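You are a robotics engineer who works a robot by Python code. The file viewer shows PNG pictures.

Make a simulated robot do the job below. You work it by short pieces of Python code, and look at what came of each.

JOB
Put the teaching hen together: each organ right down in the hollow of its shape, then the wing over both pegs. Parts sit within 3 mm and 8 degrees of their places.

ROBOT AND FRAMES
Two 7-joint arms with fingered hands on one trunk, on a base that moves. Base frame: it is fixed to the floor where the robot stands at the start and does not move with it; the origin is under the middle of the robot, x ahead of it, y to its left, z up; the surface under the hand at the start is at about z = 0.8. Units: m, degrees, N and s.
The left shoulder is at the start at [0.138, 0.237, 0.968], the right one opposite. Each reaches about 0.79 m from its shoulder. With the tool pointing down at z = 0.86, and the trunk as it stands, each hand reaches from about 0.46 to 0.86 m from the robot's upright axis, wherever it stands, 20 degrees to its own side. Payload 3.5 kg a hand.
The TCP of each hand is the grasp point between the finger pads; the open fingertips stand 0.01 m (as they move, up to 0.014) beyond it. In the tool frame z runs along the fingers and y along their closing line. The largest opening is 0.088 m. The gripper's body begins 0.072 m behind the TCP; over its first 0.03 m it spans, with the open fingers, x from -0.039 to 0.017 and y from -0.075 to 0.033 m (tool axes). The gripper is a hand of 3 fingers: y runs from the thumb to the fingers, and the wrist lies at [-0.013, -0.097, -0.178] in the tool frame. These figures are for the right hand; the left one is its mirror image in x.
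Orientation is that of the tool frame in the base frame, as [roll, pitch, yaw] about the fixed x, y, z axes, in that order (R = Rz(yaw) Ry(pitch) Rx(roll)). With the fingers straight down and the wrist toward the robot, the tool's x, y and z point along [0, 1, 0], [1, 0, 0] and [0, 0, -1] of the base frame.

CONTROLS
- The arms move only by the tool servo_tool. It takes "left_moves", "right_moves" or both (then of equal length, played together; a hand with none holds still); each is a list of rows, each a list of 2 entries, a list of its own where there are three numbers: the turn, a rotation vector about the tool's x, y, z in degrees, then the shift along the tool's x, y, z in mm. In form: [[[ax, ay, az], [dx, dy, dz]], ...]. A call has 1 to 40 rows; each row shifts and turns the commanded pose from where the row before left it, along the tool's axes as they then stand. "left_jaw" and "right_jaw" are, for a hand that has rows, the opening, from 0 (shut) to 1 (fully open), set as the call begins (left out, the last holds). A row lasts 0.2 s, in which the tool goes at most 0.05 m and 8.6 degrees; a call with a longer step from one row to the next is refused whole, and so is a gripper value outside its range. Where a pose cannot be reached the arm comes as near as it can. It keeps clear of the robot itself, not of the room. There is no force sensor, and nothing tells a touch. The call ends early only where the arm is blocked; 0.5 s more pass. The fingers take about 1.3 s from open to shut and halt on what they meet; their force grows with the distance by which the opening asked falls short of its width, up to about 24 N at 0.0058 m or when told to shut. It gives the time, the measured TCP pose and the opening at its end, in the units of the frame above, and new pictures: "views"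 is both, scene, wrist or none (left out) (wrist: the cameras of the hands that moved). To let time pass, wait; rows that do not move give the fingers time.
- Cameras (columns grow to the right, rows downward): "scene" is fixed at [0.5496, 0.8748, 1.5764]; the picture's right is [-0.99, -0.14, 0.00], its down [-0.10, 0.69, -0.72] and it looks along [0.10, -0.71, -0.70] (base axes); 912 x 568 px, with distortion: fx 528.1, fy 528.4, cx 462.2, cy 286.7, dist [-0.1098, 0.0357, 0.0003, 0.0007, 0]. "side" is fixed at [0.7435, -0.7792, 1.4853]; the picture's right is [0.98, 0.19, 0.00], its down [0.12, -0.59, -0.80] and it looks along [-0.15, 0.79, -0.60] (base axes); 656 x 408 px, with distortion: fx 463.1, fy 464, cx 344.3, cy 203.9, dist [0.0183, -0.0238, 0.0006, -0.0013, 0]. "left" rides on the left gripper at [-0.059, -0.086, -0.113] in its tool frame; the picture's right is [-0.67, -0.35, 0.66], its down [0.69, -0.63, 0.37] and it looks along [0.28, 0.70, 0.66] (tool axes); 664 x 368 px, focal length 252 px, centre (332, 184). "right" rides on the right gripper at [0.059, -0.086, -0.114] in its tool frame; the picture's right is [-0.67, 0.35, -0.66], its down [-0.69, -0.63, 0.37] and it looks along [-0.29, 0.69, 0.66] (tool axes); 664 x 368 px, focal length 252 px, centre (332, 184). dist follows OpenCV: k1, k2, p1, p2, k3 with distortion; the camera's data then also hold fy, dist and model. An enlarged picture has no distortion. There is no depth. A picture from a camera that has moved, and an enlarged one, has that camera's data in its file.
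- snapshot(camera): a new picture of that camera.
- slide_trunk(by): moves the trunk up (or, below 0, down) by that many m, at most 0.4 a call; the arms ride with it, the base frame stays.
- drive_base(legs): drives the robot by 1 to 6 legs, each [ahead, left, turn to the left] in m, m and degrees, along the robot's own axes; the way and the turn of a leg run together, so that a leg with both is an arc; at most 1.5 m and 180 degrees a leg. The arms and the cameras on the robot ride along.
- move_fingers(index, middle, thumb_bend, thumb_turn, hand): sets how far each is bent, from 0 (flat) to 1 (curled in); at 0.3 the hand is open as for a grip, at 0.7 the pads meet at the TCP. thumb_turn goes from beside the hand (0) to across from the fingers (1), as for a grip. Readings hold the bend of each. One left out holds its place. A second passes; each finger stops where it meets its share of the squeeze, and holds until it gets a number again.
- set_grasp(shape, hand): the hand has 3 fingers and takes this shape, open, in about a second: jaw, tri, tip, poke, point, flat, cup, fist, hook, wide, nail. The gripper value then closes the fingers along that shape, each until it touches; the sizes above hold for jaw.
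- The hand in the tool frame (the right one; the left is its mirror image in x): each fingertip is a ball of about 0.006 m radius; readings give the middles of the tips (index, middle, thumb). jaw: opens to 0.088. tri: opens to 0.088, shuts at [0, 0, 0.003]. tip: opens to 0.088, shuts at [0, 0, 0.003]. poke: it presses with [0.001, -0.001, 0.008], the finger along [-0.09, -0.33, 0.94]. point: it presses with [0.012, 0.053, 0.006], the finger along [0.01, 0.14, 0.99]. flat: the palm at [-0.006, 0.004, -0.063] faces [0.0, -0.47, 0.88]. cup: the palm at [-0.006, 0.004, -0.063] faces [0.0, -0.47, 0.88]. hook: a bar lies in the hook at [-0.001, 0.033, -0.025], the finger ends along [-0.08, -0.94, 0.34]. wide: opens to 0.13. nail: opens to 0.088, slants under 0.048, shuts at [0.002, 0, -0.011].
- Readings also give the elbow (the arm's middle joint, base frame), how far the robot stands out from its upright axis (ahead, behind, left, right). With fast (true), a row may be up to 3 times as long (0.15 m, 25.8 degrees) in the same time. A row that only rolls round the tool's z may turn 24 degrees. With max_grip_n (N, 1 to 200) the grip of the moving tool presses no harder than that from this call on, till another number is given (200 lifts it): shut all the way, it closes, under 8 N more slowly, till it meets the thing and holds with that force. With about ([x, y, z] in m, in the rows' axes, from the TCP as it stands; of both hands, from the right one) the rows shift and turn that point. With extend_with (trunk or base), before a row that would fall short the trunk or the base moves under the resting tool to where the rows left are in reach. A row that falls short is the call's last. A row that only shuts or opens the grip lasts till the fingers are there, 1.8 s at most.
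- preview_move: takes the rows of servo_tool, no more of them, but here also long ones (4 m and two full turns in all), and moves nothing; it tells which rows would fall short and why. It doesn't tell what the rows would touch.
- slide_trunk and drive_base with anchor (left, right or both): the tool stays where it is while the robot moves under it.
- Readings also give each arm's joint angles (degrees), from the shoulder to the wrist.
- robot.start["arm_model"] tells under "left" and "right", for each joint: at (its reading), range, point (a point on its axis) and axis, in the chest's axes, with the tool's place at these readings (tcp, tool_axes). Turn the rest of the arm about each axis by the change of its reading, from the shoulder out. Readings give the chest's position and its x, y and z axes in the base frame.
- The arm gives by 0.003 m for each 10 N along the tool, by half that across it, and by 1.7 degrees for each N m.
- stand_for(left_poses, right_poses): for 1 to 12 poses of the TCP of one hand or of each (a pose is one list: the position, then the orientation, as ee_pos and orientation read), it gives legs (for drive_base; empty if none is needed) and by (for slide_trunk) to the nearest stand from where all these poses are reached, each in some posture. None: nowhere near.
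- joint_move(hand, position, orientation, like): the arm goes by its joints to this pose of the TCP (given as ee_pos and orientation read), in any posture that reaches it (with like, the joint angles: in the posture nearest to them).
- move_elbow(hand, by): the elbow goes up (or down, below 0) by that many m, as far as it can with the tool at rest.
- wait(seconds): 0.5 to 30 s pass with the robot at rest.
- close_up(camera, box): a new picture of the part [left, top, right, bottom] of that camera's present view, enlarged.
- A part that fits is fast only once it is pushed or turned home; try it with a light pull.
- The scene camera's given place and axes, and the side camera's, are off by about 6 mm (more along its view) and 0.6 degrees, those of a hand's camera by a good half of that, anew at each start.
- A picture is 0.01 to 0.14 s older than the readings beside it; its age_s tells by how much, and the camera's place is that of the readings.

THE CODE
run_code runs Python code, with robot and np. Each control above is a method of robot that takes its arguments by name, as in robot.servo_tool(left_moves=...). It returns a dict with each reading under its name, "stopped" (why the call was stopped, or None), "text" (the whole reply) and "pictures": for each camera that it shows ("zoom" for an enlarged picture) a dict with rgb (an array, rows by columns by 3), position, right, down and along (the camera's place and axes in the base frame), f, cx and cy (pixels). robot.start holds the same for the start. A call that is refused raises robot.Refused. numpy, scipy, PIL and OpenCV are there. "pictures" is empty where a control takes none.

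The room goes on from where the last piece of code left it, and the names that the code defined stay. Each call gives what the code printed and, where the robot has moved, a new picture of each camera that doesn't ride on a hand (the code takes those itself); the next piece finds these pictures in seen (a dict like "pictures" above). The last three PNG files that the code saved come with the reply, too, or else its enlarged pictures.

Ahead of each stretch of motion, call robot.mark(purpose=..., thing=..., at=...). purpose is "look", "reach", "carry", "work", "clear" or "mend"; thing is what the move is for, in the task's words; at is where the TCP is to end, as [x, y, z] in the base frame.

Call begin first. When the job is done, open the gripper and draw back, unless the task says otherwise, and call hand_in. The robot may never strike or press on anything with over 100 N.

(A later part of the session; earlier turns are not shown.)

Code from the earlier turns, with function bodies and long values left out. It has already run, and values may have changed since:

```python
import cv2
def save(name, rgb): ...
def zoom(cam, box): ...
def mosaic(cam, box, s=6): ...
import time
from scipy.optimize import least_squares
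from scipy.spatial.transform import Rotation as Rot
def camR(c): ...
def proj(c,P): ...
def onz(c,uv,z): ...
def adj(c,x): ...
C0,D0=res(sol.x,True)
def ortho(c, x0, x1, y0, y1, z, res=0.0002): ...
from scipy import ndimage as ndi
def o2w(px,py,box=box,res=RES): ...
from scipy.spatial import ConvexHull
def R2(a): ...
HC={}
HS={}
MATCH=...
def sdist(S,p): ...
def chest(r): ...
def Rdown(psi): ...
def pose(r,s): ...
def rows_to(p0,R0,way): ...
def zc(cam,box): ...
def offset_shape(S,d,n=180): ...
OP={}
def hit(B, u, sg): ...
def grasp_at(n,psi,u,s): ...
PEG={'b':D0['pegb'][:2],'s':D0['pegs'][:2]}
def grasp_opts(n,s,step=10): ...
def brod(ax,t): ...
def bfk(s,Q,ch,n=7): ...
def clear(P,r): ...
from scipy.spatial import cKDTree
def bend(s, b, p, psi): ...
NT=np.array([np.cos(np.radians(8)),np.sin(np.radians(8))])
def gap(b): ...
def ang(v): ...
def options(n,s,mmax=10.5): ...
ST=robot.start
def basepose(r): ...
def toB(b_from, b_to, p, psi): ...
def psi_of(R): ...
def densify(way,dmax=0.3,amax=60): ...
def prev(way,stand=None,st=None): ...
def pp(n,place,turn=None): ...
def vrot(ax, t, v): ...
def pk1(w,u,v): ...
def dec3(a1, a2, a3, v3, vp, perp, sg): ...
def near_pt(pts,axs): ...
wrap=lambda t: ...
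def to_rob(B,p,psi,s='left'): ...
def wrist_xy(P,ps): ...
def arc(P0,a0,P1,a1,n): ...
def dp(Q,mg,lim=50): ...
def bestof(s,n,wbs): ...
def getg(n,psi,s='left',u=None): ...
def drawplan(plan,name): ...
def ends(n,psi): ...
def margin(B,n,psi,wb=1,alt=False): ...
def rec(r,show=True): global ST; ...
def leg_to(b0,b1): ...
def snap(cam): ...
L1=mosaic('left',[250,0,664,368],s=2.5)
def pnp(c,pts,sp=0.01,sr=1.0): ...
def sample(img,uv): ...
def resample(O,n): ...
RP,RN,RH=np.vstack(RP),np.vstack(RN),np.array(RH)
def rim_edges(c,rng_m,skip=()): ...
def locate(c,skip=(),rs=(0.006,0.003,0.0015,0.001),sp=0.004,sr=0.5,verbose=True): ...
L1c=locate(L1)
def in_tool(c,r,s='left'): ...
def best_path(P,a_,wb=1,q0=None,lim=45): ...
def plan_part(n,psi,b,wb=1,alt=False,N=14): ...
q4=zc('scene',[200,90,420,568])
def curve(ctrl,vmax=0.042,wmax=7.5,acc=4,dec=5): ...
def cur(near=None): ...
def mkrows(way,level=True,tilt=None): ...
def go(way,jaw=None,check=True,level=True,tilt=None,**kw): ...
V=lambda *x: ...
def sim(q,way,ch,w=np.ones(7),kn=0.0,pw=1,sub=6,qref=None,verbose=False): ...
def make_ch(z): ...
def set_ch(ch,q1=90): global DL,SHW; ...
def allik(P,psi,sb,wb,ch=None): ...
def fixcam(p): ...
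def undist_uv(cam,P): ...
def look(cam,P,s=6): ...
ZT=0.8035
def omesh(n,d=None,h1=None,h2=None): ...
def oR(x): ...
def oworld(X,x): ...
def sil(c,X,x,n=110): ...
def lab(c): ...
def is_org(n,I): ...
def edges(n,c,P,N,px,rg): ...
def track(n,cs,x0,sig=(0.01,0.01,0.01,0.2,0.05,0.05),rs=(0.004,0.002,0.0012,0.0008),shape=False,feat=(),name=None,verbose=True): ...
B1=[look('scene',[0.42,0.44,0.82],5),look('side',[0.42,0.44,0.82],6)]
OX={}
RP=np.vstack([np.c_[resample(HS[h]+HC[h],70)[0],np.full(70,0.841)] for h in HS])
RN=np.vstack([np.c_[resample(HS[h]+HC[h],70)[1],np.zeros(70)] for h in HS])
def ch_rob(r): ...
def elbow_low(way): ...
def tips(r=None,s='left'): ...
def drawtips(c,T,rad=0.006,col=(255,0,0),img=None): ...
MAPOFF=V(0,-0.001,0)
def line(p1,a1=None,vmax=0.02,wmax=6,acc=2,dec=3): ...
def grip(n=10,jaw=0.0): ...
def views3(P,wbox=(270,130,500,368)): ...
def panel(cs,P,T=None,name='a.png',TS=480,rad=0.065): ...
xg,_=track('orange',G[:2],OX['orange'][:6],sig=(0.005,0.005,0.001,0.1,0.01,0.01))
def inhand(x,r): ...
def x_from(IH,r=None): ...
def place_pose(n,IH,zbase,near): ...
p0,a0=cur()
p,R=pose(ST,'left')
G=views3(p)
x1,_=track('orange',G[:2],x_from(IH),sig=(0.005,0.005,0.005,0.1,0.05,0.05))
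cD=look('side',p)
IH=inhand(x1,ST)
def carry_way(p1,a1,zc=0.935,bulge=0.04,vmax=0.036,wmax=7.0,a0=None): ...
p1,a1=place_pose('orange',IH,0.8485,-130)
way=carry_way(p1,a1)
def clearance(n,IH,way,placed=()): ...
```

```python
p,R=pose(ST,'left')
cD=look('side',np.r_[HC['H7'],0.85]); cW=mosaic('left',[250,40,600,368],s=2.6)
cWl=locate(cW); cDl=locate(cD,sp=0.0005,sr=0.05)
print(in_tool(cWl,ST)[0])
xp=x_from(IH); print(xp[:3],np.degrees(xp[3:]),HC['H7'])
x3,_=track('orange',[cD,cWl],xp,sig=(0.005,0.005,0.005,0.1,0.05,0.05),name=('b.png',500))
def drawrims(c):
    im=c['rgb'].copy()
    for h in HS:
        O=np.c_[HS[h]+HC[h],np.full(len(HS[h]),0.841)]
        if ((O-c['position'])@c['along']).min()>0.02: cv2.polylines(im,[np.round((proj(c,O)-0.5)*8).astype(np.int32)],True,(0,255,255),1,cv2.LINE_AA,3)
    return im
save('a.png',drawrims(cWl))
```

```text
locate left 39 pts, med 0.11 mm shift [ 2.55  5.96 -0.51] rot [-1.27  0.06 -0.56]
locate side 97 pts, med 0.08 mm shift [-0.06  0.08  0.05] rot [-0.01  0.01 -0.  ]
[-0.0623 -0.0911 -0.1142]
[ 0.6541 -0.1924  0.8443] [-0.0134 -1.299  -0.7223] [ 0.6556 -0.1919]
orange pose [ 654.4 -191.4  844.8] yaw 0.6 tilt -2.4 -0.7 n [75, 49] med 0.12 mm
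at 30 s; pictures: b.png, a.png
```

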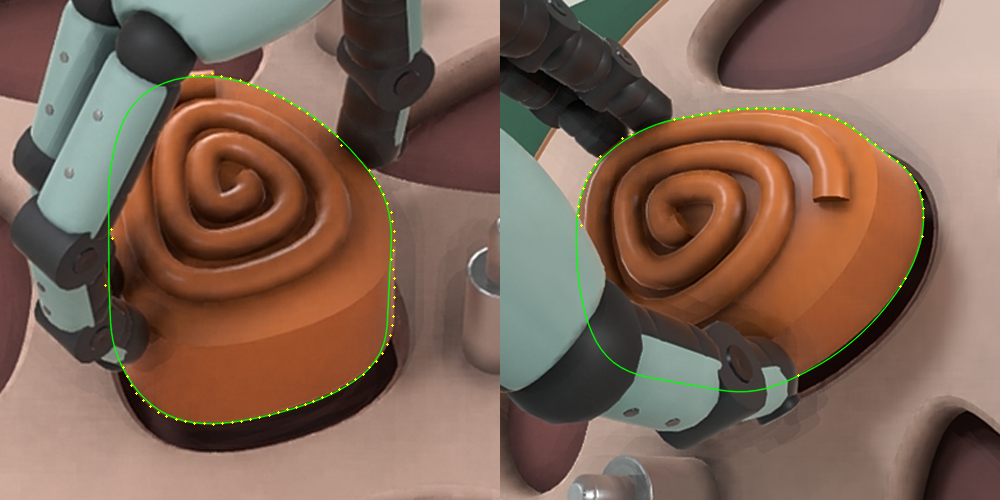

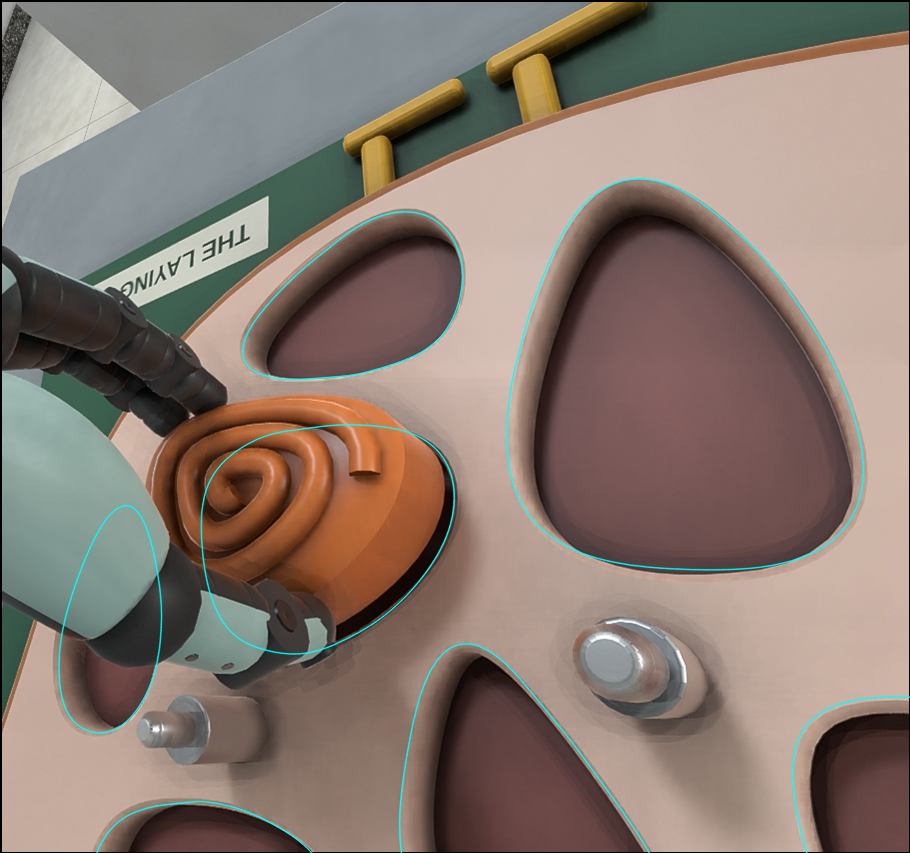

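```python
bx2=(0.52,0.80,-0.31,0.08)
def pinkmask(c):
    o=ortho(c,*bx2,0.841,0.0002); L=cv2.cvtColor(cv2.GaussianBlur(o,(0,0),1).astype(np.float32)/255,cv2.COLOR_RGB2Lab)
    m=(L[...,0]>58)&(L[...,1]>1)&(L[...,2]<19); Lb,n=ndi.label(ndi.binary_opening(m,iterations=4)); m=ndi.binary_fill_holes(Lb==np.argmax(np.bincount(Lb.ravel())[1:])+1)
    ct=max(cv2.findContours(m.astype(np.uint8),cv2.RETR_EXTERNAL,cv2.CHAIN_APPROX_NONE)[0],key=len)[:,0].astype(float)
    ct=ndi.gaussian_filter1d(ct,6,axis=0,mode='wrap'); return o2w(ct[:,0],ct[:,1],bx2,0.0002)
Oa,Ob=pinkmask(C0['side']),pinkmask(C0['scene']); d_,i_=cKDTree(Ob).query(Oa); print(np.percentile(d_*1e3,[50,75,90,99]))
O=(Oa+Ob[i_])/2
x_,y_=O.T
if (x_*np.roll(y_,-1)-np.roll(x_,-1)*y_).sum()<0: O=O[::-1]; d_=d_[::-1]
PP,PN=resample(O,260); keep=d_[cKDTree(O).query(PP)[1]]<0.0007; PP=np.c_[PP,np.full(len(PP),0.841)][keep]; PN=np.c_[PN,np.zeros(len(PN))][keep]; print(len(PP))
def face_edges(c,rg,skip=()):
    L=lab(c); out=[]
    for P,N,kind in((PP,PN,0),(RP,-RN,1)):   # N points away from the pink face
        use=((P-c['position'])@c['along'])>0.03
        if kind: use&=~np.isin(RH,list(skip))
        P,N=P[use],N[use]; ts=np.linspace(-rg-0.0012,rg+0.0012,91); I=sample(L,proj(c,P[:,None]+N[:,None]*ts[:,None])); w=max(2,int(0.001/(ts[1]-ts[0])))
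        g=-np.gradient(I[...,0],axis=1); inn=np.roll(I,w,1); in2=np.roll(I,w+4,1); ou=np.roll(I,-w,1)
        face=(inn[...,0]>55)&(inn[...,1]>2)&(inn[...,1]<20)&(inn[...,2]<20)&(abs(inn[...,0]-in2[...,0])<2.5)
        s=g*face*(ou[...,1]>1.5); s[:,:w+4]=0; s[:,-w-1:]=0; k=np.clip(s.argmax(1),1,89); i=np.arange(len(k)); step=(inn-ou)[i,k,0]
        ok=(s[i,k]>0)&(step>4)&(ou[i,k,0]>1)
        if kind==0: ok&=ou[i,k,2]>inn[i,k,2]+5
        a_,b_,c_=g[i,k-1],g[i,k],g[i,k+1]; sub=np.clip(0.5*(a_-c_)/np.minimum(a_-2*b_+c_,-1e-6),-1,1)
        E=proj(c,P+N*(ts[k]+sub*(ts[1]-ts[0]))[:,None]); out.append((P[ok],N[ok],E[ok],np.where(step[ok]>20,1,0.6)))
    return [np.concatenate(z) for z in zip(*out)]
MOUNT=np.zeros(6)   # correction of the left camera, in its own axes
def mounted(c):
    Rc=camR(c); return adj(c,np.r_[Rc.T@MOUNT[:3],Rc.T@MOUNT[3:]]+np.r_[MAPOFF,0,0,0])
def locate(c0,skip=(),rs=(0.005,0.003,0.0015,0.001),sp=0.003,sr=0.5,verbose=True,pts=None):
    c=mounted(c0) if c0['cam']=='left' else c0; lab(c); x=np.zeros(6)
    for rg in rs:
        P,N,E,w=face_edges(adj(c,x),rg,skip); dist=np.linalg.norm(P-c['position'],axis=1); sg=np.hypot(0.00035,dist*0.7/c['f'])/w
        def f(x):
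            d=adj(c,x); r=[((onz(d,E,0.841)-P)*N).sum(1)/sg]
            if pts: r+=[np.repeat((proj(d,D0[k])-uv)*np.linalg.norm(D0[k]-c['position'])/c['f']/0.0003,3) for k,uv in pts.items()]
            return np.concatenate(r+[np.repeat(np.r_[x[:3]/sp,x[3:]/np.radians(sr)],3)])
        s=least_squares(f,x,x_scale=1e-3,loss='cauchy',f_scale=max(1,rg/0.001)); x=s.x
    d=adj(c,x); Rc=camR(c0); d['mount']=np.r_[Rc@(d['position']-MAPOFF-c0['position']),Rc@Rot.from_matrix(camR(d).T@Rc).as_rotvec()]; d['E']=E
    if verbose: print('locate',c['cam'],len(P),'pts, med %.2f mm'%(np.median(abs(s.fun[:len(P)]*sg))*1e3),'shift',np.round(x[:3]*1e3,1),'rot',np.round(np.degrees(x[3:]),2),'mount',np.round(d['mount'][:3]*1e3,1),np.round(np.degrees(d['mount'][3:]),2))
    return d
locate(L1); cWl=locate(cW,skip=['H7']); cWl2=locate(cW,skip=['H7'],pts={'pegb':(607,660),'pegs':(148,730),'lab3':(268,196),'lab4':(267,250)})
im=drawrims(cWl2)
for e in cWl2['E']: cv2.circle(im,tuple(np.round(e).astype(int)),2,(0,160,0),-1)
for k in('pegb','pegs','lab3','lab4'): cv2.circle(im,tuple(np.round(proj(cWl2,D0[k])).astype(int)),3,(255,0,0),-1)
save('a.png',im)
for c in(cWl,cWl2): x3,_=track('orange',[cD,c],xp,sig=(0.005,0.005,0.005,0.1,0.05,0.05))
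```

```text
[ 1.1483 29.5757 44.0921 55.6257]
112
locate left 723 pts, med 0.39 mm shift [-0.3  2.7  1.3] rot [ 0.21  0.11 -0.28] mount [-0.9  1.9 -2.1] [0.02 0.25 0.27]
locate left 262 pts, med 0.26 mm shift [1.2 2.4 1.4] rot [ 0.25 -0.43 -0.65] mount [ 0.4  0.7 -3. ] [0.05 0.45 0.69]
locate left 259 pts, med 0.33 mm shift [1.2 4.  0.2] rot [-0.2  -0.22 -0.27] mount [ 2.3  1.2 -3.2] [ 0.08 -0.1   0.38]
orange pose [ 654.7 -191.6  845.1] yaw 1.1 tilt -1.9 -1.3 n [75, 46] med 0.16 mm 
orange pose [ 654.7 -191.2  844.7] yaw 1.2 tilt -2.0 -1.3 n [77, 44] med 0.18 mm
at 30 s; pictures: a.png
```

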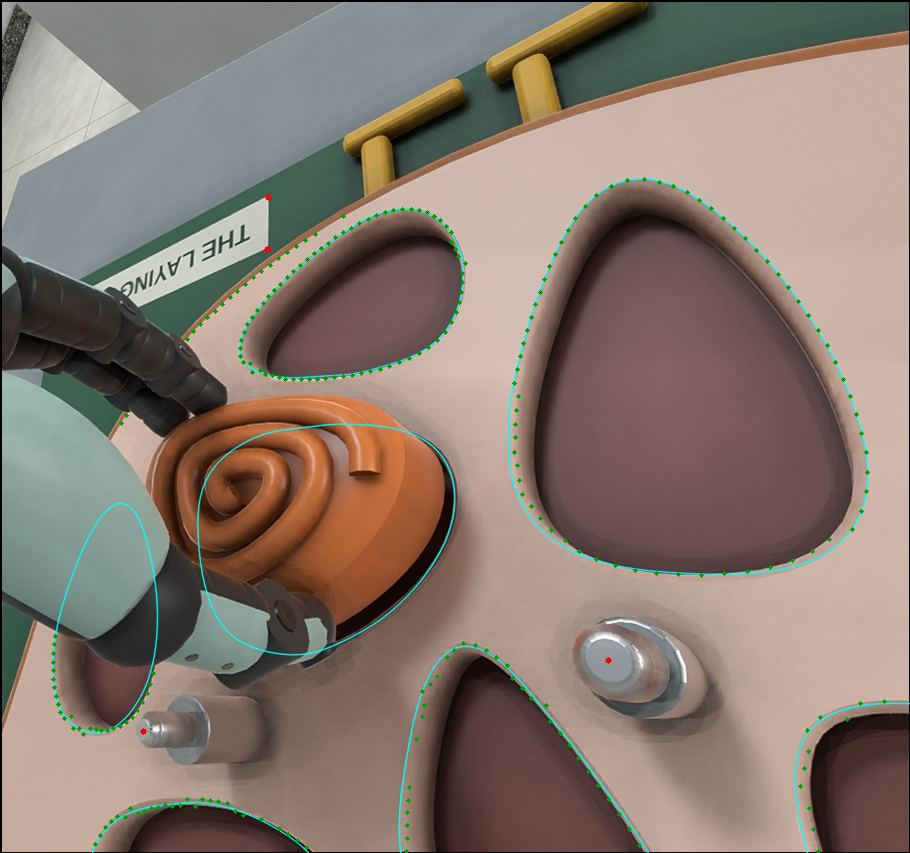

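```python
def insert_rows(x,cxy,zend,step=0.005,lead=0.0015,tiltgain=1.0,yaw=0.0):
    p,R=pose(ST,'left'); p=p+MAPOFF
    xx=x.copy(); xx[4:6]*=tiltgain; dR=Rot.from_euler('z',yaw).as_matrix()@oR(xx).T; R1=dR@R
    def at(z): return np.r_[cxy,z]+dR@(p-x[:3]),R1
    z0=x[2]-lead; n=max(1,int(np.ceil((z0-zend)/step))); u=np.arange(1,n+2)/(n+1); u=1-(1-u)**1.35
    return rows_to(p,R,[at(z0)]+[at(z0+(zend-z0)*t) for t in u])
x3[:6]=np.r_[0.6547,-0.1914,0.8449,np.radians([1.0,-1.9,-1.1])]
rows=insert_rows(x3[:6],HC['H7'],0.8278,lead=0.001); print(np.round(np.array(rows).reshape(len(rows),6),2)); IH=inhand(x3[:6],ST)
r=rec(robot.servo_tool(left_moves=rows)); print(ST['left_fingertips'])
cD=look('side',np.r_[HC['H7'],0.845]); cW=zoom('left',[250,100,560,368]); cWl=locate(cW,skip=['H7'])
xp=x_from(IH); print(xp[:3],np.degrees(xp[3:]))
panel([cD,cWl],np.r_[HC['H7'],0.845],TS=600,rad=0.06)
```

```text
[[ 0.77 -2.05  1.01  1.74  0.15  1.14]
 [ 0.    0.    0.    0.17  0.09  4.18]
 [ 0.    0.    0.    0.16  0.08  3.83]
 [ 0.    0.    0.    0.14  0.07  3.4 ]
 [ 0.    0.    0.    0.12  0.06  2.84]
 [ 0.    0.    0.    0.08  0.04  1.83]]
t 31.6 stopped None | L [0.6534, -0.1953, 0.8512] [-178.9, 2.1, -41.4] w 0.055 | q [42.0, 39.4, 5.9, 48.2, 97.1, -102.9, -41.2] elbow [0.5661, 0.0956, 1.0379] | base [0.108, 0.2239, -74.9]
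   ["left joints allow a turn about the tool's z of: [20.0, -180.0]"]
[[-0.0041, 0.0294, 0.0032], [0.0087, 0.0344, 0.0032], [-0.0006, -0.0348, 0.0031]]
locate left 274 pts, med 0.40 mm shift [0.4 3.2 2.4] rot [-0.1  -0.37 -0.35] mount [ 0.7 -0.4 -4. ] [-0.02  0.03  0.52]
[ 0.6532 -0.1915  0.8291] [-0.4116 -0.2861 -0.0995]
at 32 s; pictures: scene, side, a.png
```

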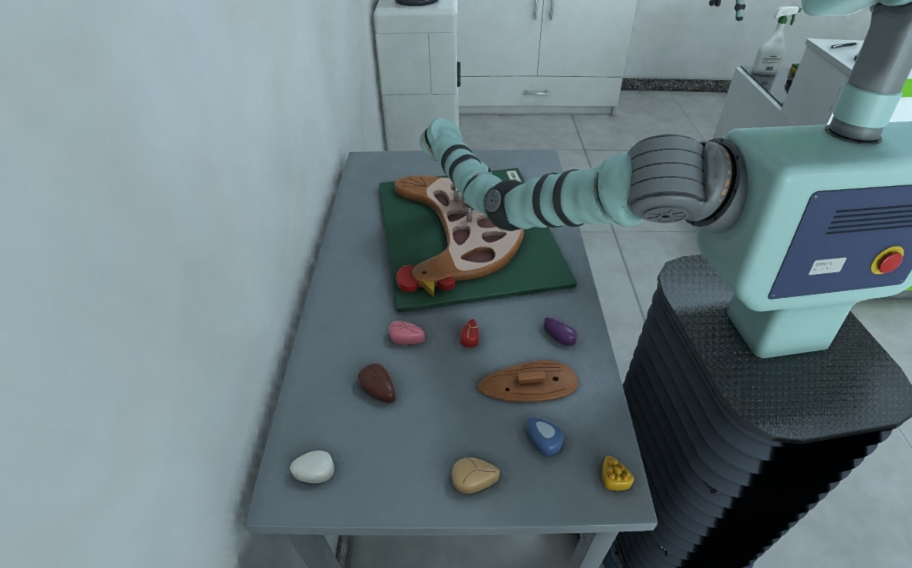

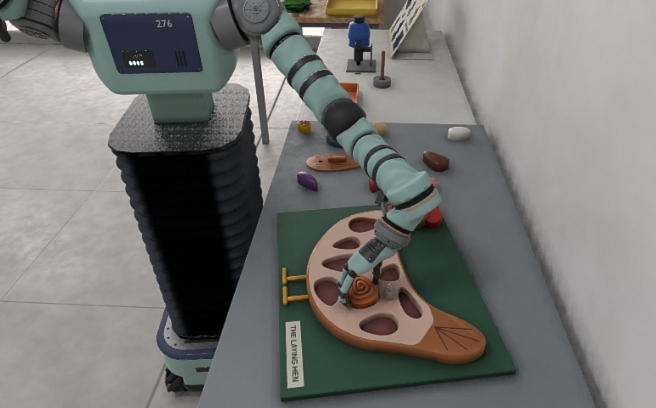

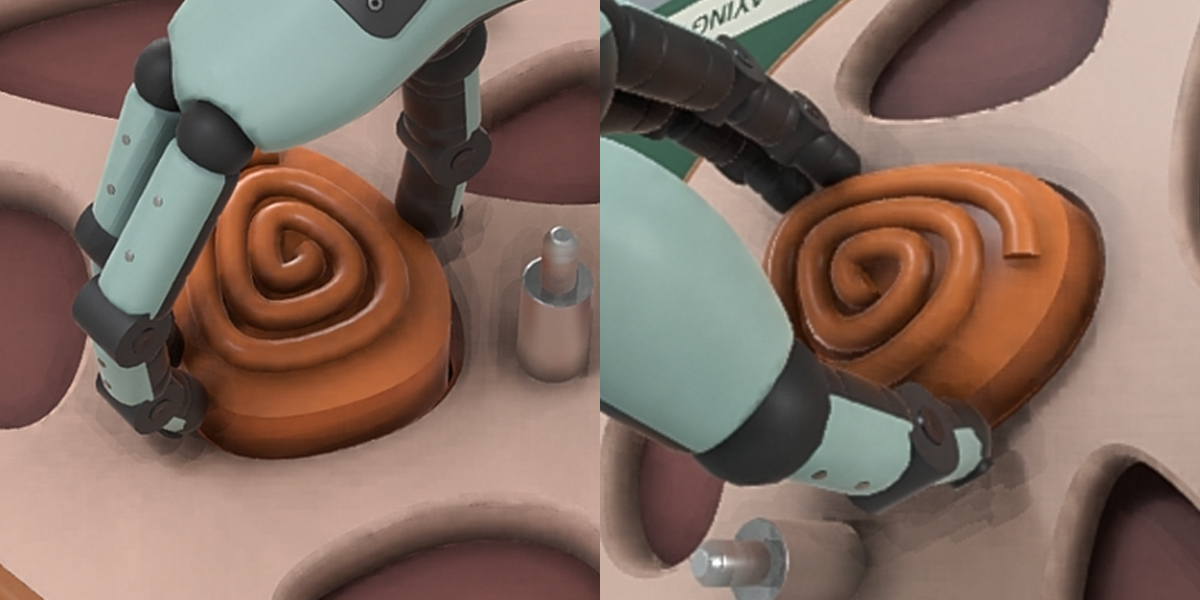

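```python
robot.mark(purpose='clear',thing='orange organ (gut)',at=[0.655,-0.195,0.93])
def release(w):
    return rec(robot.servo_tool(left_moves=[[[0,0,0],[0,0,0]]],left_jaw=w/0.088))
r=release(0.070)
def track_in(n,cs,name=None,x0=None):
    # a seated organ: only the outline above the hen's face counts
    global sil
    s0=sil
    def s1_(c,X,x,n_=130):
        P,N,A,B,f=s0(c,X,x,n_); z=X[A,2]*(1-f)+X[B,2]*f; k=z>0.0155; return P[k],N[k],A[k],B[k],f[k]
    sil=s1_
    try: x,t=track(n,cs,np.r_[HC[MATCH[n]],0.828,0,0,0] if x0 is None else x0,sig=(0.003,0.003,0.003,0.1,0.03,0.03),rs=(0.003,0.002,0.0012,0.0008),name=name)
    finally: sil=s0
    print('   offset from hollow',np.round((x[:2]-HC[MATCH[n]])*1e3,1),'base z %.1f'%(x[2]*1e3)); return x,t
cD=look('side',np.r_[HC['H7'],0.845]); cW=zoom('left',[250,100,560,368]); cWl=locate(cW,skip=['H7'])
_=track_in('orange',[cD,cWl],name=('a.png',500))
```

```text
t 32.7 stopped None | L [0.6541, -0.1953, 0.8506] [-178.8, 2.1, -41.3] w 0.0698 | q [42.0, 39.4, 5.9, 48.2, 97.1, -102.8, -41.2] elbow [0.5661, 0.0956, 1.0379] | base [0.108, 0.2239, -74.9]
   ["left joints allow a turn about the tool's z of: [20.0, -180.0]"]
locate left 250 pts, med 0.40 mm shift [0.4 2.  1. ] rot [-0.02 -0.37 -0.53] mount [ 0.7  0.1 -2.1] [0.07 0.17 0.62]
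orange pose [ 655.  -192.6  829.6] yaw 2.6 tilt -1.9 3.6 n [37, 41] med 0.10 mm 
   offset from hollow [-0.6 -0.7] base z 829.6
at 33 s; pictures: scene, side, a.png
```

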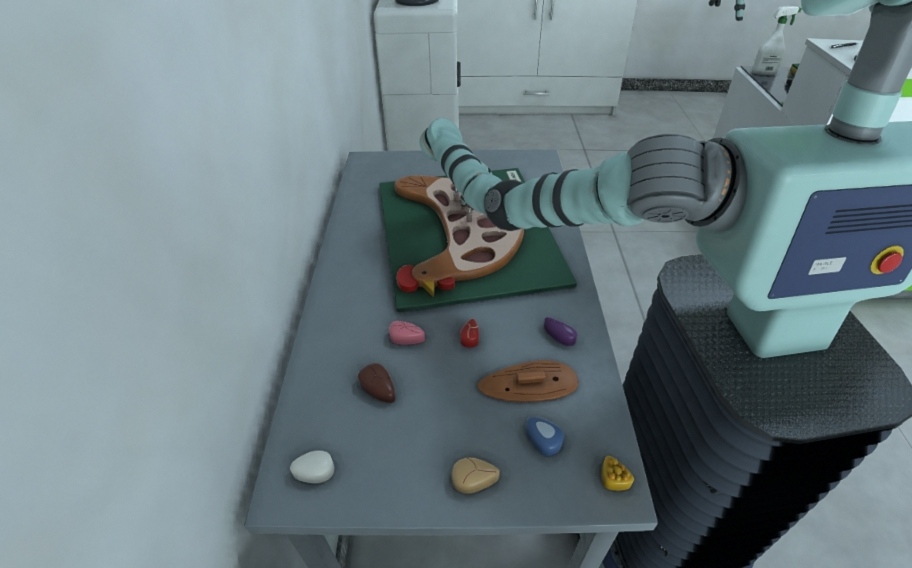

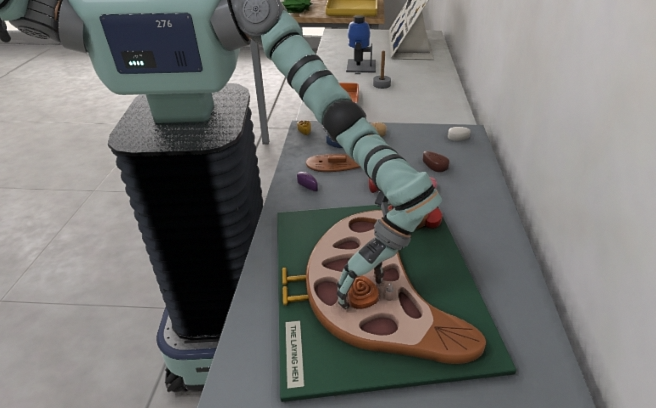

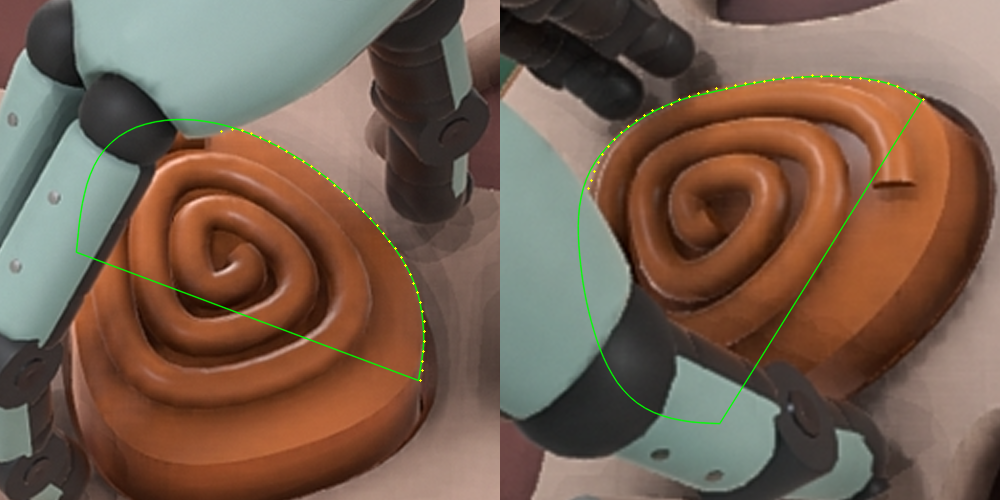

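```python
print('wall foot',[round(float(onz(q4,uv,0)[:2]@NT),3) for uv in[(436,545),(447,545)]],[round(float(onz(L1c,uv,0)[:2]@NT),3) for uv in[(150,8),(285,165),(275,170)]],'edge',NT@[0.914,0.61],NT@[0.99,0.063])
WALL=0.989
HANDPTS=np.array([[-0.059,-0.086,-0.113,0.025],[0.013,-0.097,-0.178,0.06],[0,0.052,-0.03,0.012],[0,-0.05,0,0.01],[0.011,-0.02,-0.09,0.035],[0.013,-0.06,-0.13,0.045]])
def wall_clear(way): return round(min((WALL-((HANDPTS[:,:3]@Rdown(a_).T+p)[:,:2]@NT)-HANDPTS[:,3]).min() for p,a_ in way)*1e3)
for psi in(-75,-80,-85):
    pk,pl,t=ends('white',psi); g=getg('white',psi); print(psi,pk,psi+t,wall_clear([(np.r_[pk,0.826],psi+t)]),round(g['m']),np.round(g['t'][:,2]),g['u'],g['w'])
def reach_way(p1,a1,zc=0.935,bulge=0.0,vmax=0.042,wmax=8.0,a0=None):
    p0,a0_=cur(a0); m=(p0+p1)/2
    ctrl=[(p0,a0_),(V(p0[0],p0[1],zc-0.02),a0_),(V(p0[0],p0[1],zc+0.02),a0_+(a1-a0_)*0.03),(V(m[0]+bulge,m[1],zc+0.03),(a0_+a1)/2),(V(p1[0],p1[1],zc+0.005),a1),(p1,a1)]
    return curve(ctrl,vmax,wmax,acc=3,dec=5)
pk,pl,t=ends('white',-82); ps=-82+t
way=reach_way(V(*pk,0.872)-MAPOFF,ps,a0=-130,wmax=8.3); print(len(way),wall_clear(way),elbow_low(way)); print(np.round([np.r_[p,a_] for p,a_ in way[:8]],3))
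print(prev(way[2::4]+[way[-1]]+pp('white',-82)[1:]))
```

```text
wall foot [1.025, 0.998] [1.889, 1.169, 1.209] edge 0.9900006064154352 0.9891332934146387
-75 [0.8296 0.5188] 106.35737161252533 -1 4 [  8. -13.  -3.] 0.004500000000000016 0.043333533472365265
-80 [0.8295 0.5187] 101.35737161252533 6 6 [  5. -14.  -4.] 0.004500000000000016 0.04345689652815904
-85 [0.8299 0.5187] 96.35737161252533 13 8 [  2. -14.  -6.] 0.004000000000000016 0.04372695701601556
33 9 0.92
[[   0.654   -0.195    0.864 -131.281]
 [   0.654   -0.194    0.891 -130.475]
 [   0.657   -0.182    0.927 -124.58 ]
 [   0.663   -0.16     0.94  -116.498]
 [   0.668   -0.137    0.946 -108.417]
 [   0.675   -0.112    0.95  -100.335]
 [   0.681   -0.087    0.953  -92.253]
 [   0.687   -0.061    0.955  -84.172]]
ok
at 33 s; pictures: scene, side
```

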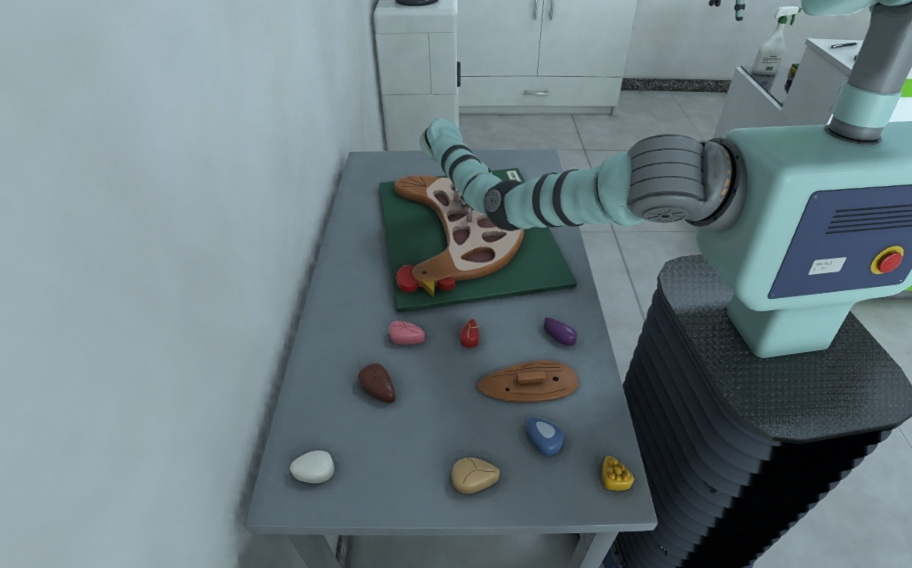

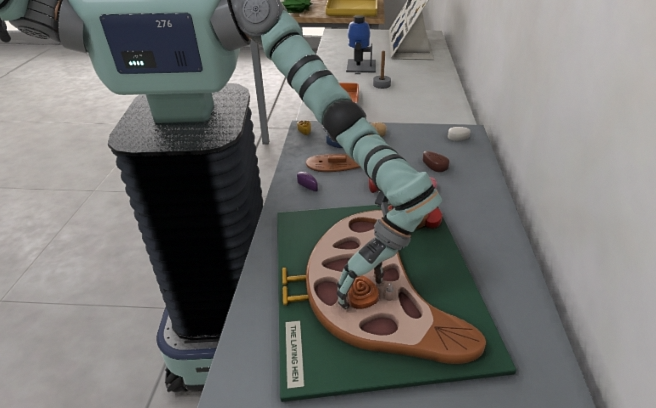

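```python
KEY='left fingertips at the last pose, as now bent (base frame)'
def cmd_pose():
    f=lambda rows: np.array(robot.preview_move(left_moves=rows)[KEY]).mean(0)
    z=[0,0,0]; t0_=f([[z,z]]); ex=(f([[z,[3500,0,0]]])-t0_); ey=(f([[z,[0,3500,0]]])-t0_)
    ex/=np.linalg.norm(ex); ey/=np.linalg.norm(ey); u,_,vt=np.linalg.svd(np.array([ex,ey,np.cross(ex,ey)]).T); R=u@vt
    return t0_-R@np.array(ST['left_fingertips']).mean(0),R
t0=time.time(); pc,Rc=cmd_pose(); print(time.time()-t0); p,R=pose(ST,'left')
print(pc,p,Rot.from_matrix(Rc).as_euler('xyz',degrees=True),ST['left_orientation'])
```

```text
Traceback (most recent call last):
  File "code50", line 8, in <module>
    t0=time.time(); pc,Rc=cmd_pose(); print(time.time()-t0); p,R=pose(ST,'left')
                          ~~~~~~~~^^
  File "code50", line 5, in cmd_pose
    z=[0,0,0]; t0_=f([[z,z]]); ex=(f([[z,[3500,0,0]]])-t0_); ey=(f([[z,[0,3500,0]]])-t0_)
                                   ~^^^^^^^^^^^^^^^^^^
  File "code50", line 4, in <lambda>
    f=lambda rows: np.array(robot.preview_move(left_moves=rows)[KEY]).mean(0)
                            ~~~~~~~~~~~~~~~~~~^^^^^^^^^^^^^^^^^
Refused: 3500 is not a number from -1500 to 1500
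at 33 s; pictures: scene, side
```

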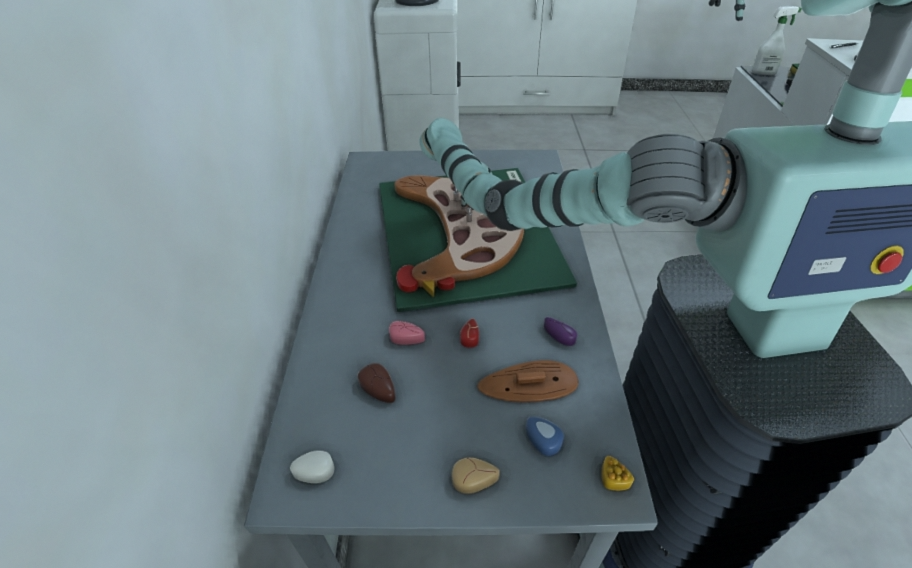

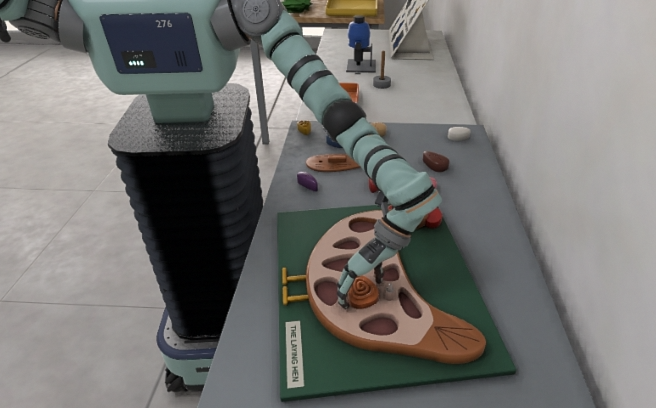

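```python
def go(way,jaw=None,level=True,tilt=None,trim=True,**kw):
    rows=mkrows(way,level,tilt); assert len(rows)<=40,len(rows)
    pr=robot.preview_move(left_moves=rows); t=pr['text'].split('\n')[0]
    if 'short' in t: print('NOT RUN:',t); return None
    if trim and KEY in pr:
        p,R=pose(ST,'left')
        for tu,sh in rows: p=p+R@np.array(sh)/1000; R=R@Rot.from_rotvec(np.radians(tu)).as_matrix()
        err=(np.array(ST['left_fingertips']).mean(0)@R.T+p)-np.array(pr[KEY]).mean(0); print('trim',np.round(err*1e3,1))
        if np.linalg.norm(err)<0.012:
            P=np.array([pose(ST,'left')[0]]+[w[0] for w in way]); s=np.cumsum(np.linalg.norm(np.diff(P,axis=0),axis=1)); s/=s[-1]
            rows=mkrows([(w[0]+err*u,w[1]) for w,u in zip(way,s)],level,tilt)
    if jaw is not None: kw['left_jaw']=float(jaw)
    print(len(rows),'rows to',np.round(way[-1][0],4),round(way[-1][1],1))
    return rec(robot.servo_tool(left_moves=rows,**kw))
PS={'white':-85}
pk,pl,t=ends('white',PS['white']); ps=PS['white']+t
way=reach_way(V(*pk,0.868)-MAPOFF,ps,a0=-130,wmax=8.3); print(wall_clear(way),elbow_low(way))
robot.mark(purpose='reach',thing='white organ (egg)',at=[*pk,0.823])
r=go(way)
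p,R=pose(ST,'left'); G=[look('scene',p-[0,0,0.015]),look('side',p-[0,0,0.015])]; panel(G,p-[0,0,0.02],tips()+MAPOFF,TS=420,rad=0.07)
H=[look('side',np.r_[HC['H7'],0.845]),look('scene',np.r_[HC['H7'],0.845])]; _=track_in('orange',H); panel(H,np.r_[HC['H7'],0.845],name='b.png',TS=420,rad=0.055)
```

```text
13 0.92
trim [ 0.6 -0.3  1.8]
32 rows to [0.8299 0.5197 0.868 ] 96.4
t 39.5 stopped None | L [0.8297, 0.5223, 0.8686] [-180.0, 0.0, -173.5] w 0.0692 | q [-25.0, 45.9, 66.2, 64.9, 54.4, -128.9, 142.0] elbow [0.5374, 0.4303, 1.0355] | base [0.108, 0.2239, -74.9]
   ["left joints allow a turn about the tool's z of: [160.0, -30.0]"]
orange pose [ 655.8 -193.1  829.7] yaw 3.4 tilt 3.0 1.9 n [61, 60] med 0.13 mm 
   offset from hollow [ 0.2 -1.2] base z 829.7
at 39 s; pictures: scene, side, a.png, b.png
```

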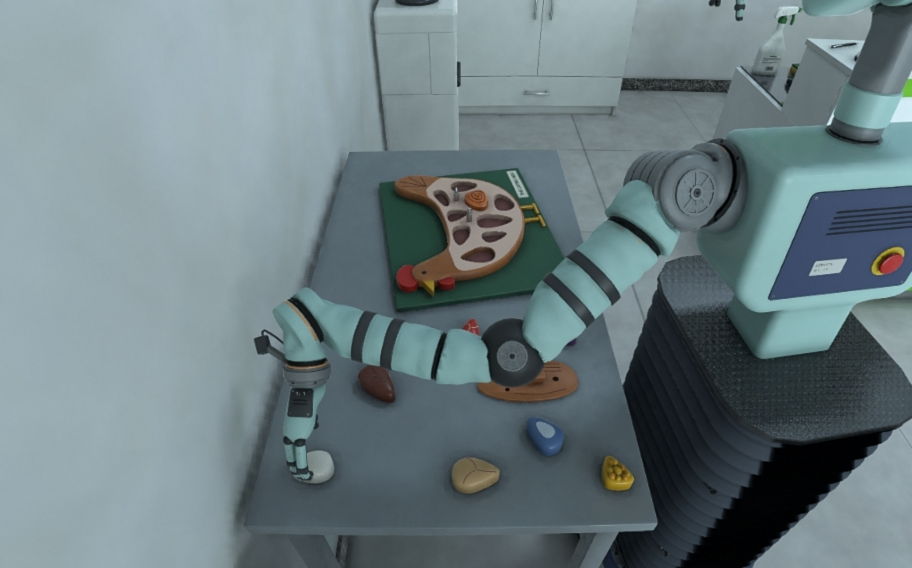

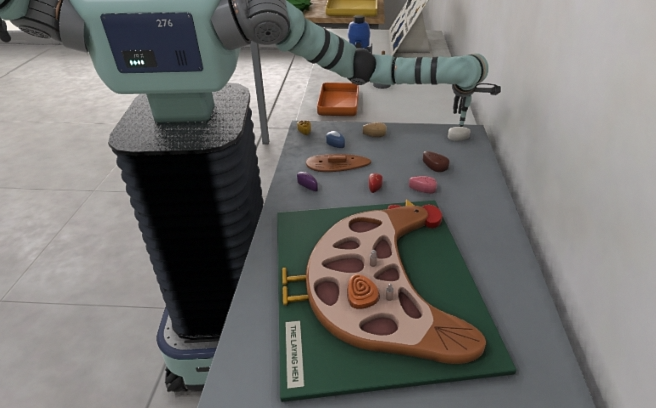

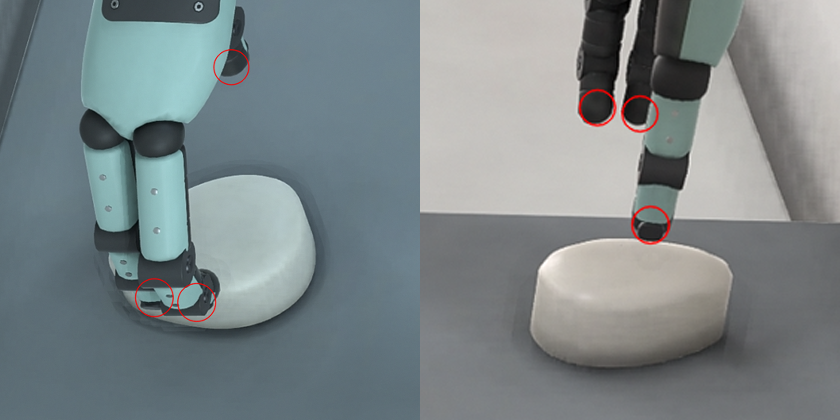

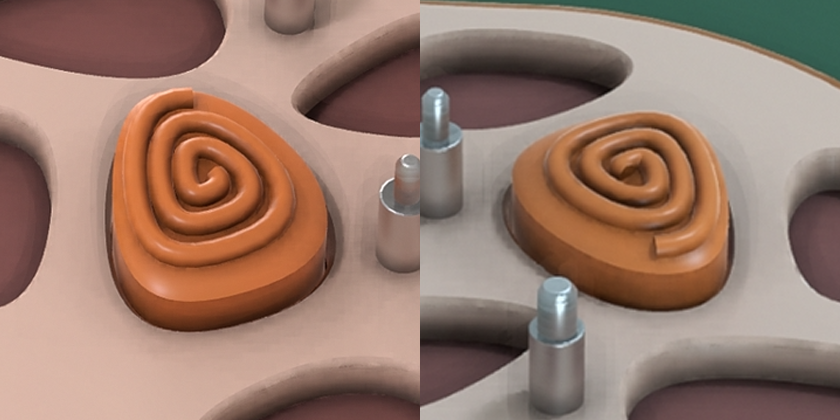

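```python
def top_height(cs,cxy,zs,r=0.014):
    out=[]
    for z in zs:
        I=[]
        for c in cs:
            o=cv2.cvtColor(ortho(c,cxy[0]-r,cxy[0]+r,cxy[1]-r,cxy[1]+r,z,0.0002),cv2.COLOR_RGB2GRAY).astype(np.float32)
            o=cv2.GaussianBlur(o,(0,0),1.5)-cv2.GaussianBlur(o,(0,0),8); I.append(o/np.linalg.norm(o))
        out.append((I[0]*I[1]).sum())
    k=int(np.argmax(out)); return zs[k],out[k]
TOP0={}
for n in MATCH:
    cs=B1 if n=='blue' else [C0['scene'],C0['side']]; TOP0[n]=top_height(cs,OP[n][:2],np.arange(0.826,0.838,0.0002))
print({n:(round(v[0]-ZT,4),round(float(v[1]),2)) for n,v in TOP0.items()})
def seat_check(n,cs):
    z,q=top_height(cs,HC[MATCH[n]],np.arange(0.848,0.872,0.0002)); print(n,'base z by stereo %.1f (match %.2f)'%((z-(TOP0[n][0]-ZT))*1e3,q))
seat_check('orange',H)
r=go(line(V(*pk,0.8232)-MAPOFF,ps),jaw=0.064/0.088)
if r and not r['stopped']:
    r=grip(10); print(ST['left_fingertips'])
    p,R=pose(ST,'left'); G=views3(p); panel(G,p,tips()+MAPOFF,TS=420)
```

```text
{'pink': (np.float64(0.0307), 0.25), 'red': (np.float64(0.0309), 0.42), 'purple': (np.float64(0.0301), 0.2), 'brown': (np.float64(0.0301), 0.26), 'tan': (np.float64(0.0303), 0.32), 'white': (np.float64(0.0225), 0.29), 'orange': (np.float64(0.0281), 0.51), 'blue': (np.float64(0.0295), 0.86), 'yellow': (np.float64(0.0281), 0.25)}
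orange base z by stereo 829.7 (match 0.64)
trim [-0.4  2.   0. ]
4 rows to [0.8299 0.5197 0.8232] 96.4
t 40.5 stopped None | L [0.8297, 0.5204, 0.8245] [-180.0, 0.0, -173.6] w 0.066 | q [-23.7, 45.5, 60.7, 58.5, 49.5, -117.8, 139.2] elbow [0.5397, 0.4255, 1.0288] | base [0.108, 0.2239, -74.9]
   ["left joints allow a turn about the tool's z of: [90.0, -30.0]"]
t 42.3 stopped None | L [0.8298, 0.5204, 0.8246] [-179.9, 0.0, -173.6] w 0.0392 | q [-23.7, 45.4, 60.8, 58.6, 49.6, -117.9, 139.2] elbow [0.5397, 0.4255, 1.0288] | base [0.108, 0.2239, -74.9]
   ["left joints allow a turn about the tool's z of: [90.0, -30.0]"]
[[-0.0043, 0.0238, 0.0028], [0.0083, 0.0227, 0.0029], [0.0004, -0.029, 0.0017]]
at 42 s; pictures: scene, side, a.png
```

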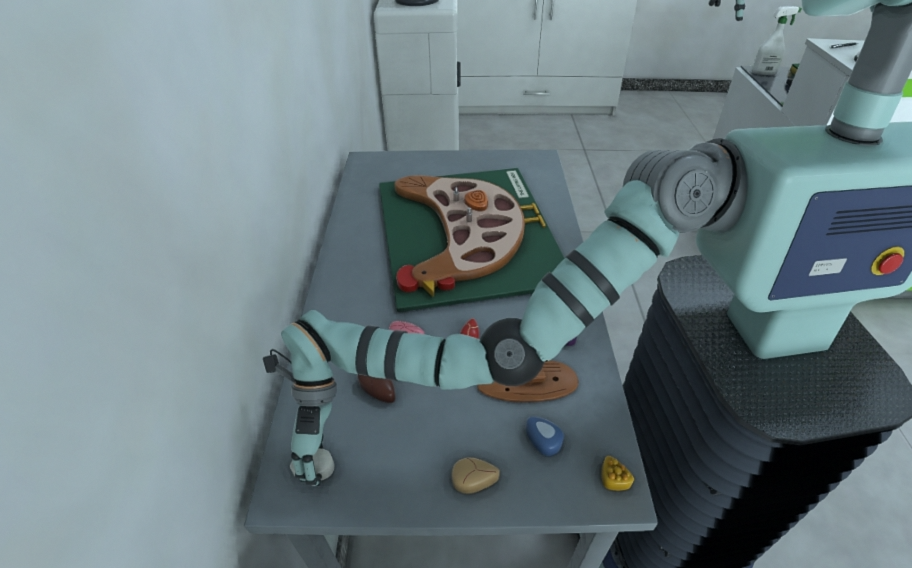

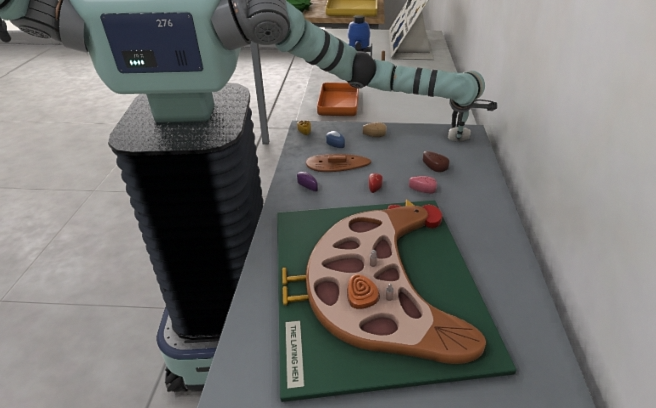

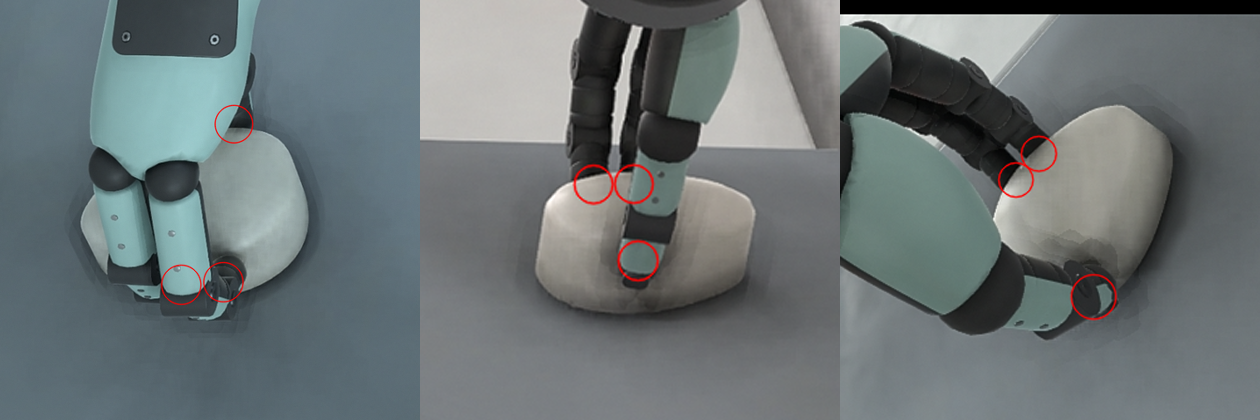

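```python
STg=ST; xg,_=track('white',G[:2],OX['white'][:6],sig=(0.005,0.005,0.001,0.1,0.01,0.01))
def floor_edges(c,h,z,d):
    P,N=resample(HS[h]+HC[h],90); P=np.c_[P-N*d,np.full(90,z)]; N=np.c_[N,np.zeros(90)]
    v=c['position']-P; Q=P+v*((0.841-z)/v[:,2])[:,None]; use=sdist(HS[h],Q[:,:2]-HC[h])<-0.003
    P,N=P[use],N[use]; ts=np.linspace(-0.003,0.003,61); I=sample(cv2.GaussianBlur(c['rgb'].astype(np.float32),(0,0),0.8),proj(c,P[:,None]+N[:,None]*ts[:,None]))
    q=I[...,1]/(I[...,0]+1); g=np.gradient(ndi.gaussian_filter1d(q,1,axis=1),axis=1); g[:,:4]=0; g[:,-4:]=0; k=g.argmax(1)
    return proj(c,P+N*ts[k][:,None])
for h,cs in(('H6',[C0['side'],C0['scene'],cWl2,L1c]),('H9',[C0['side'],C0['scene'],cWl2,L1c]),('H5',[C0['side'],C0['scene'],L1c]),('H2',[C0['side'],C0['scene'],L1c])):
    Es=[floor_edges(c,h,0.8285,0.001) for c in cs]
    f=lambda x: np.concatenate([(sdist(HS[h],onz(c,E,x[0])[:,:2]-HC[h])+x[1])*1000 for c,E in zip(cs,Es)])
    s=least_squares(f,[0.828,0.001],x_scale=1e-3,loss='cauchy',f_scale=0.25); print(h,np.round(s.x*1e3,1),[len(E) for E in Es],np.median(abs(s.fun)).round(2))
for d in([0,0],[0.010,0],[-0.010,0],[0,0.014],[0,-0.012]):
    z0,q0=top_height([C0['scene'],C0['side']],OP['orange'][:2]+R2(np.radians(OP['orange'][2]))@d,np.arange(0.826,0.838,0.0001),0.009)
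    z1,q1_=top_height(H,HC['H7']+d,np.arange(0.850,0.864,0.0001),0.009); print(d,round((z1-z0+ZT)*1e3,1),round(q0,2),round(q1_,2))
bx=(0.615,0.70,-0.24,-0.145)
save('a.png',np.hstack([ortho(c,*bx,0.841,0.00015) for c in H]))
```

```text
white pose [834.6 517.6 803.7] yaw 183.0 tilt 0.9 0.1 n [51, 68] med 0.24 mm 
H6 [829.    1.8] [36, 34, 46, 45] 0.17
H9 [828.3   0.9] [27, 31, 35, 43] 0.23
H5 [829.9   2.9] [35, 28, 40] 0.29
H2 [827.7   0.4] [39, 22, 44] 0.26
[0, 0] 830.0 0.56 0.66
[0.01, 0] 830.0 0.52 0.73
[-0.01, 0] 830.0 0.53 0.79
[0, 0.014] 830.0 0.35 0.62
[0, -0.012] 829.9 0.5 0.58
at 42 s; pictures: a.png
```

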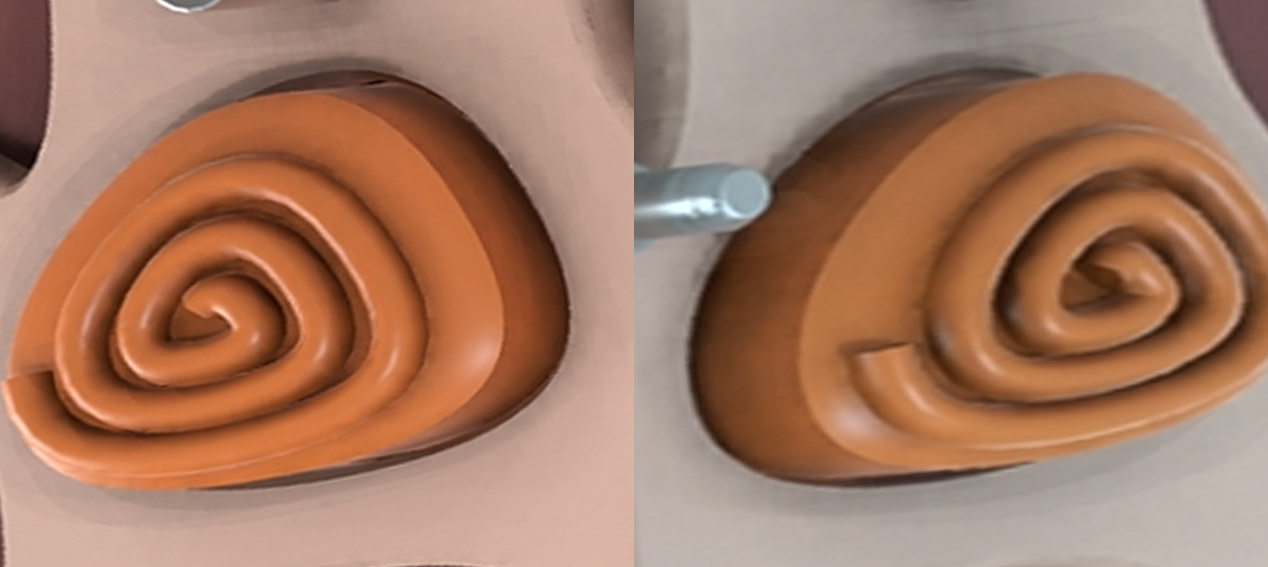

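```python
ZF=0.8294
MOUNT=np.r_[0.0009,0.0007,-0.0028,np.radians([0.04,0.15,0.48])]
xg[4:6]=0; IH=inhand(xg[:6],STg); print(IH[0])
p1,a1=place_pose('white',IH,0.851,-85)
way=carry_way(p1,a1,bulge=-0.03,a0=96); print(len(way),elbow_low(way),wall_clear(way),clearance('white',IH,way))
robot.mark(purpose='carry',thing='white organ (egg)',at=place_pose('white',IH,ZF,-85)[0].tolist())
r=go(way)
PLACED=['orange']
def measure(n,scene=True,wbox=(250,90,560,368),show=True):
    h=MATCH[n]; P=np.r_[HC[h],0.855]; cs=[look('side',P)]
    if scene: cs.append(look('scene',P))
    cW=zoom('left',wbox); cs.append(locate(cW,skip=[MATCH[k] for k in PLACED]+[h],sp=0.0015,sr=0.3,rs=(0.004,0.002,0.001)))
    xp=x_from(IH); print('by readings',np.round((xp[:2]-HC[h])*1e3,1),round(xp[2]*1e3,1),np.round(np.degrees(xp[3:]),1))
    x,_=track(n,cs,xp,sig=(0.003,0.003,0.002,0.1,0.04,0.04),name=('a.png',420) if show else None); print('   offset from hollow',np.round((x[:2]-HC[h])*1e3,1))
    return x[:6],cs
if r and not r['stopped']: x,cs=measure('white')
```

```text
[-0.0046 -0.0023  0.0209]
33 0.922 14 29.0
trim [1.3 1.  2.1]
33 rows to [ 0.7029 -0.257   0.8719] -86.6
t 49.2 stopped None | L [0.7026, -0.2572, 0.8716] [179.9, 0.1, 3.3] w 0.038 | q [43.8, 41.2, -2.1, 51.6, 72.0, -72.5, -5.3] elbow [0.5701, 0.0949, 1.0505] | base [0.108, 0.2239, -74.9]
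   ["left joints allow a turn about the tool's z of: [20.0, -100.0]"]
locate left 99 pts, med 0.24 mm shift [-0.4  1.5  3.3] rot [-0.02  0.05 -0.01] mount [-0.5  0.2 -6.1] [0.08 0.18 0.45]
by readings [-0.3 -0.3] 850.7 [-0.1 -0.2  0.1]
white pose [ 697.9 -255.   853.5] yaw -0.5 tilt 0.3 -1.9 n [87, 43, 66] med 0.13 mm 
   offset from hollow [-0.3  0.9]
at 49 s; pictures: scene, side, a.png
```

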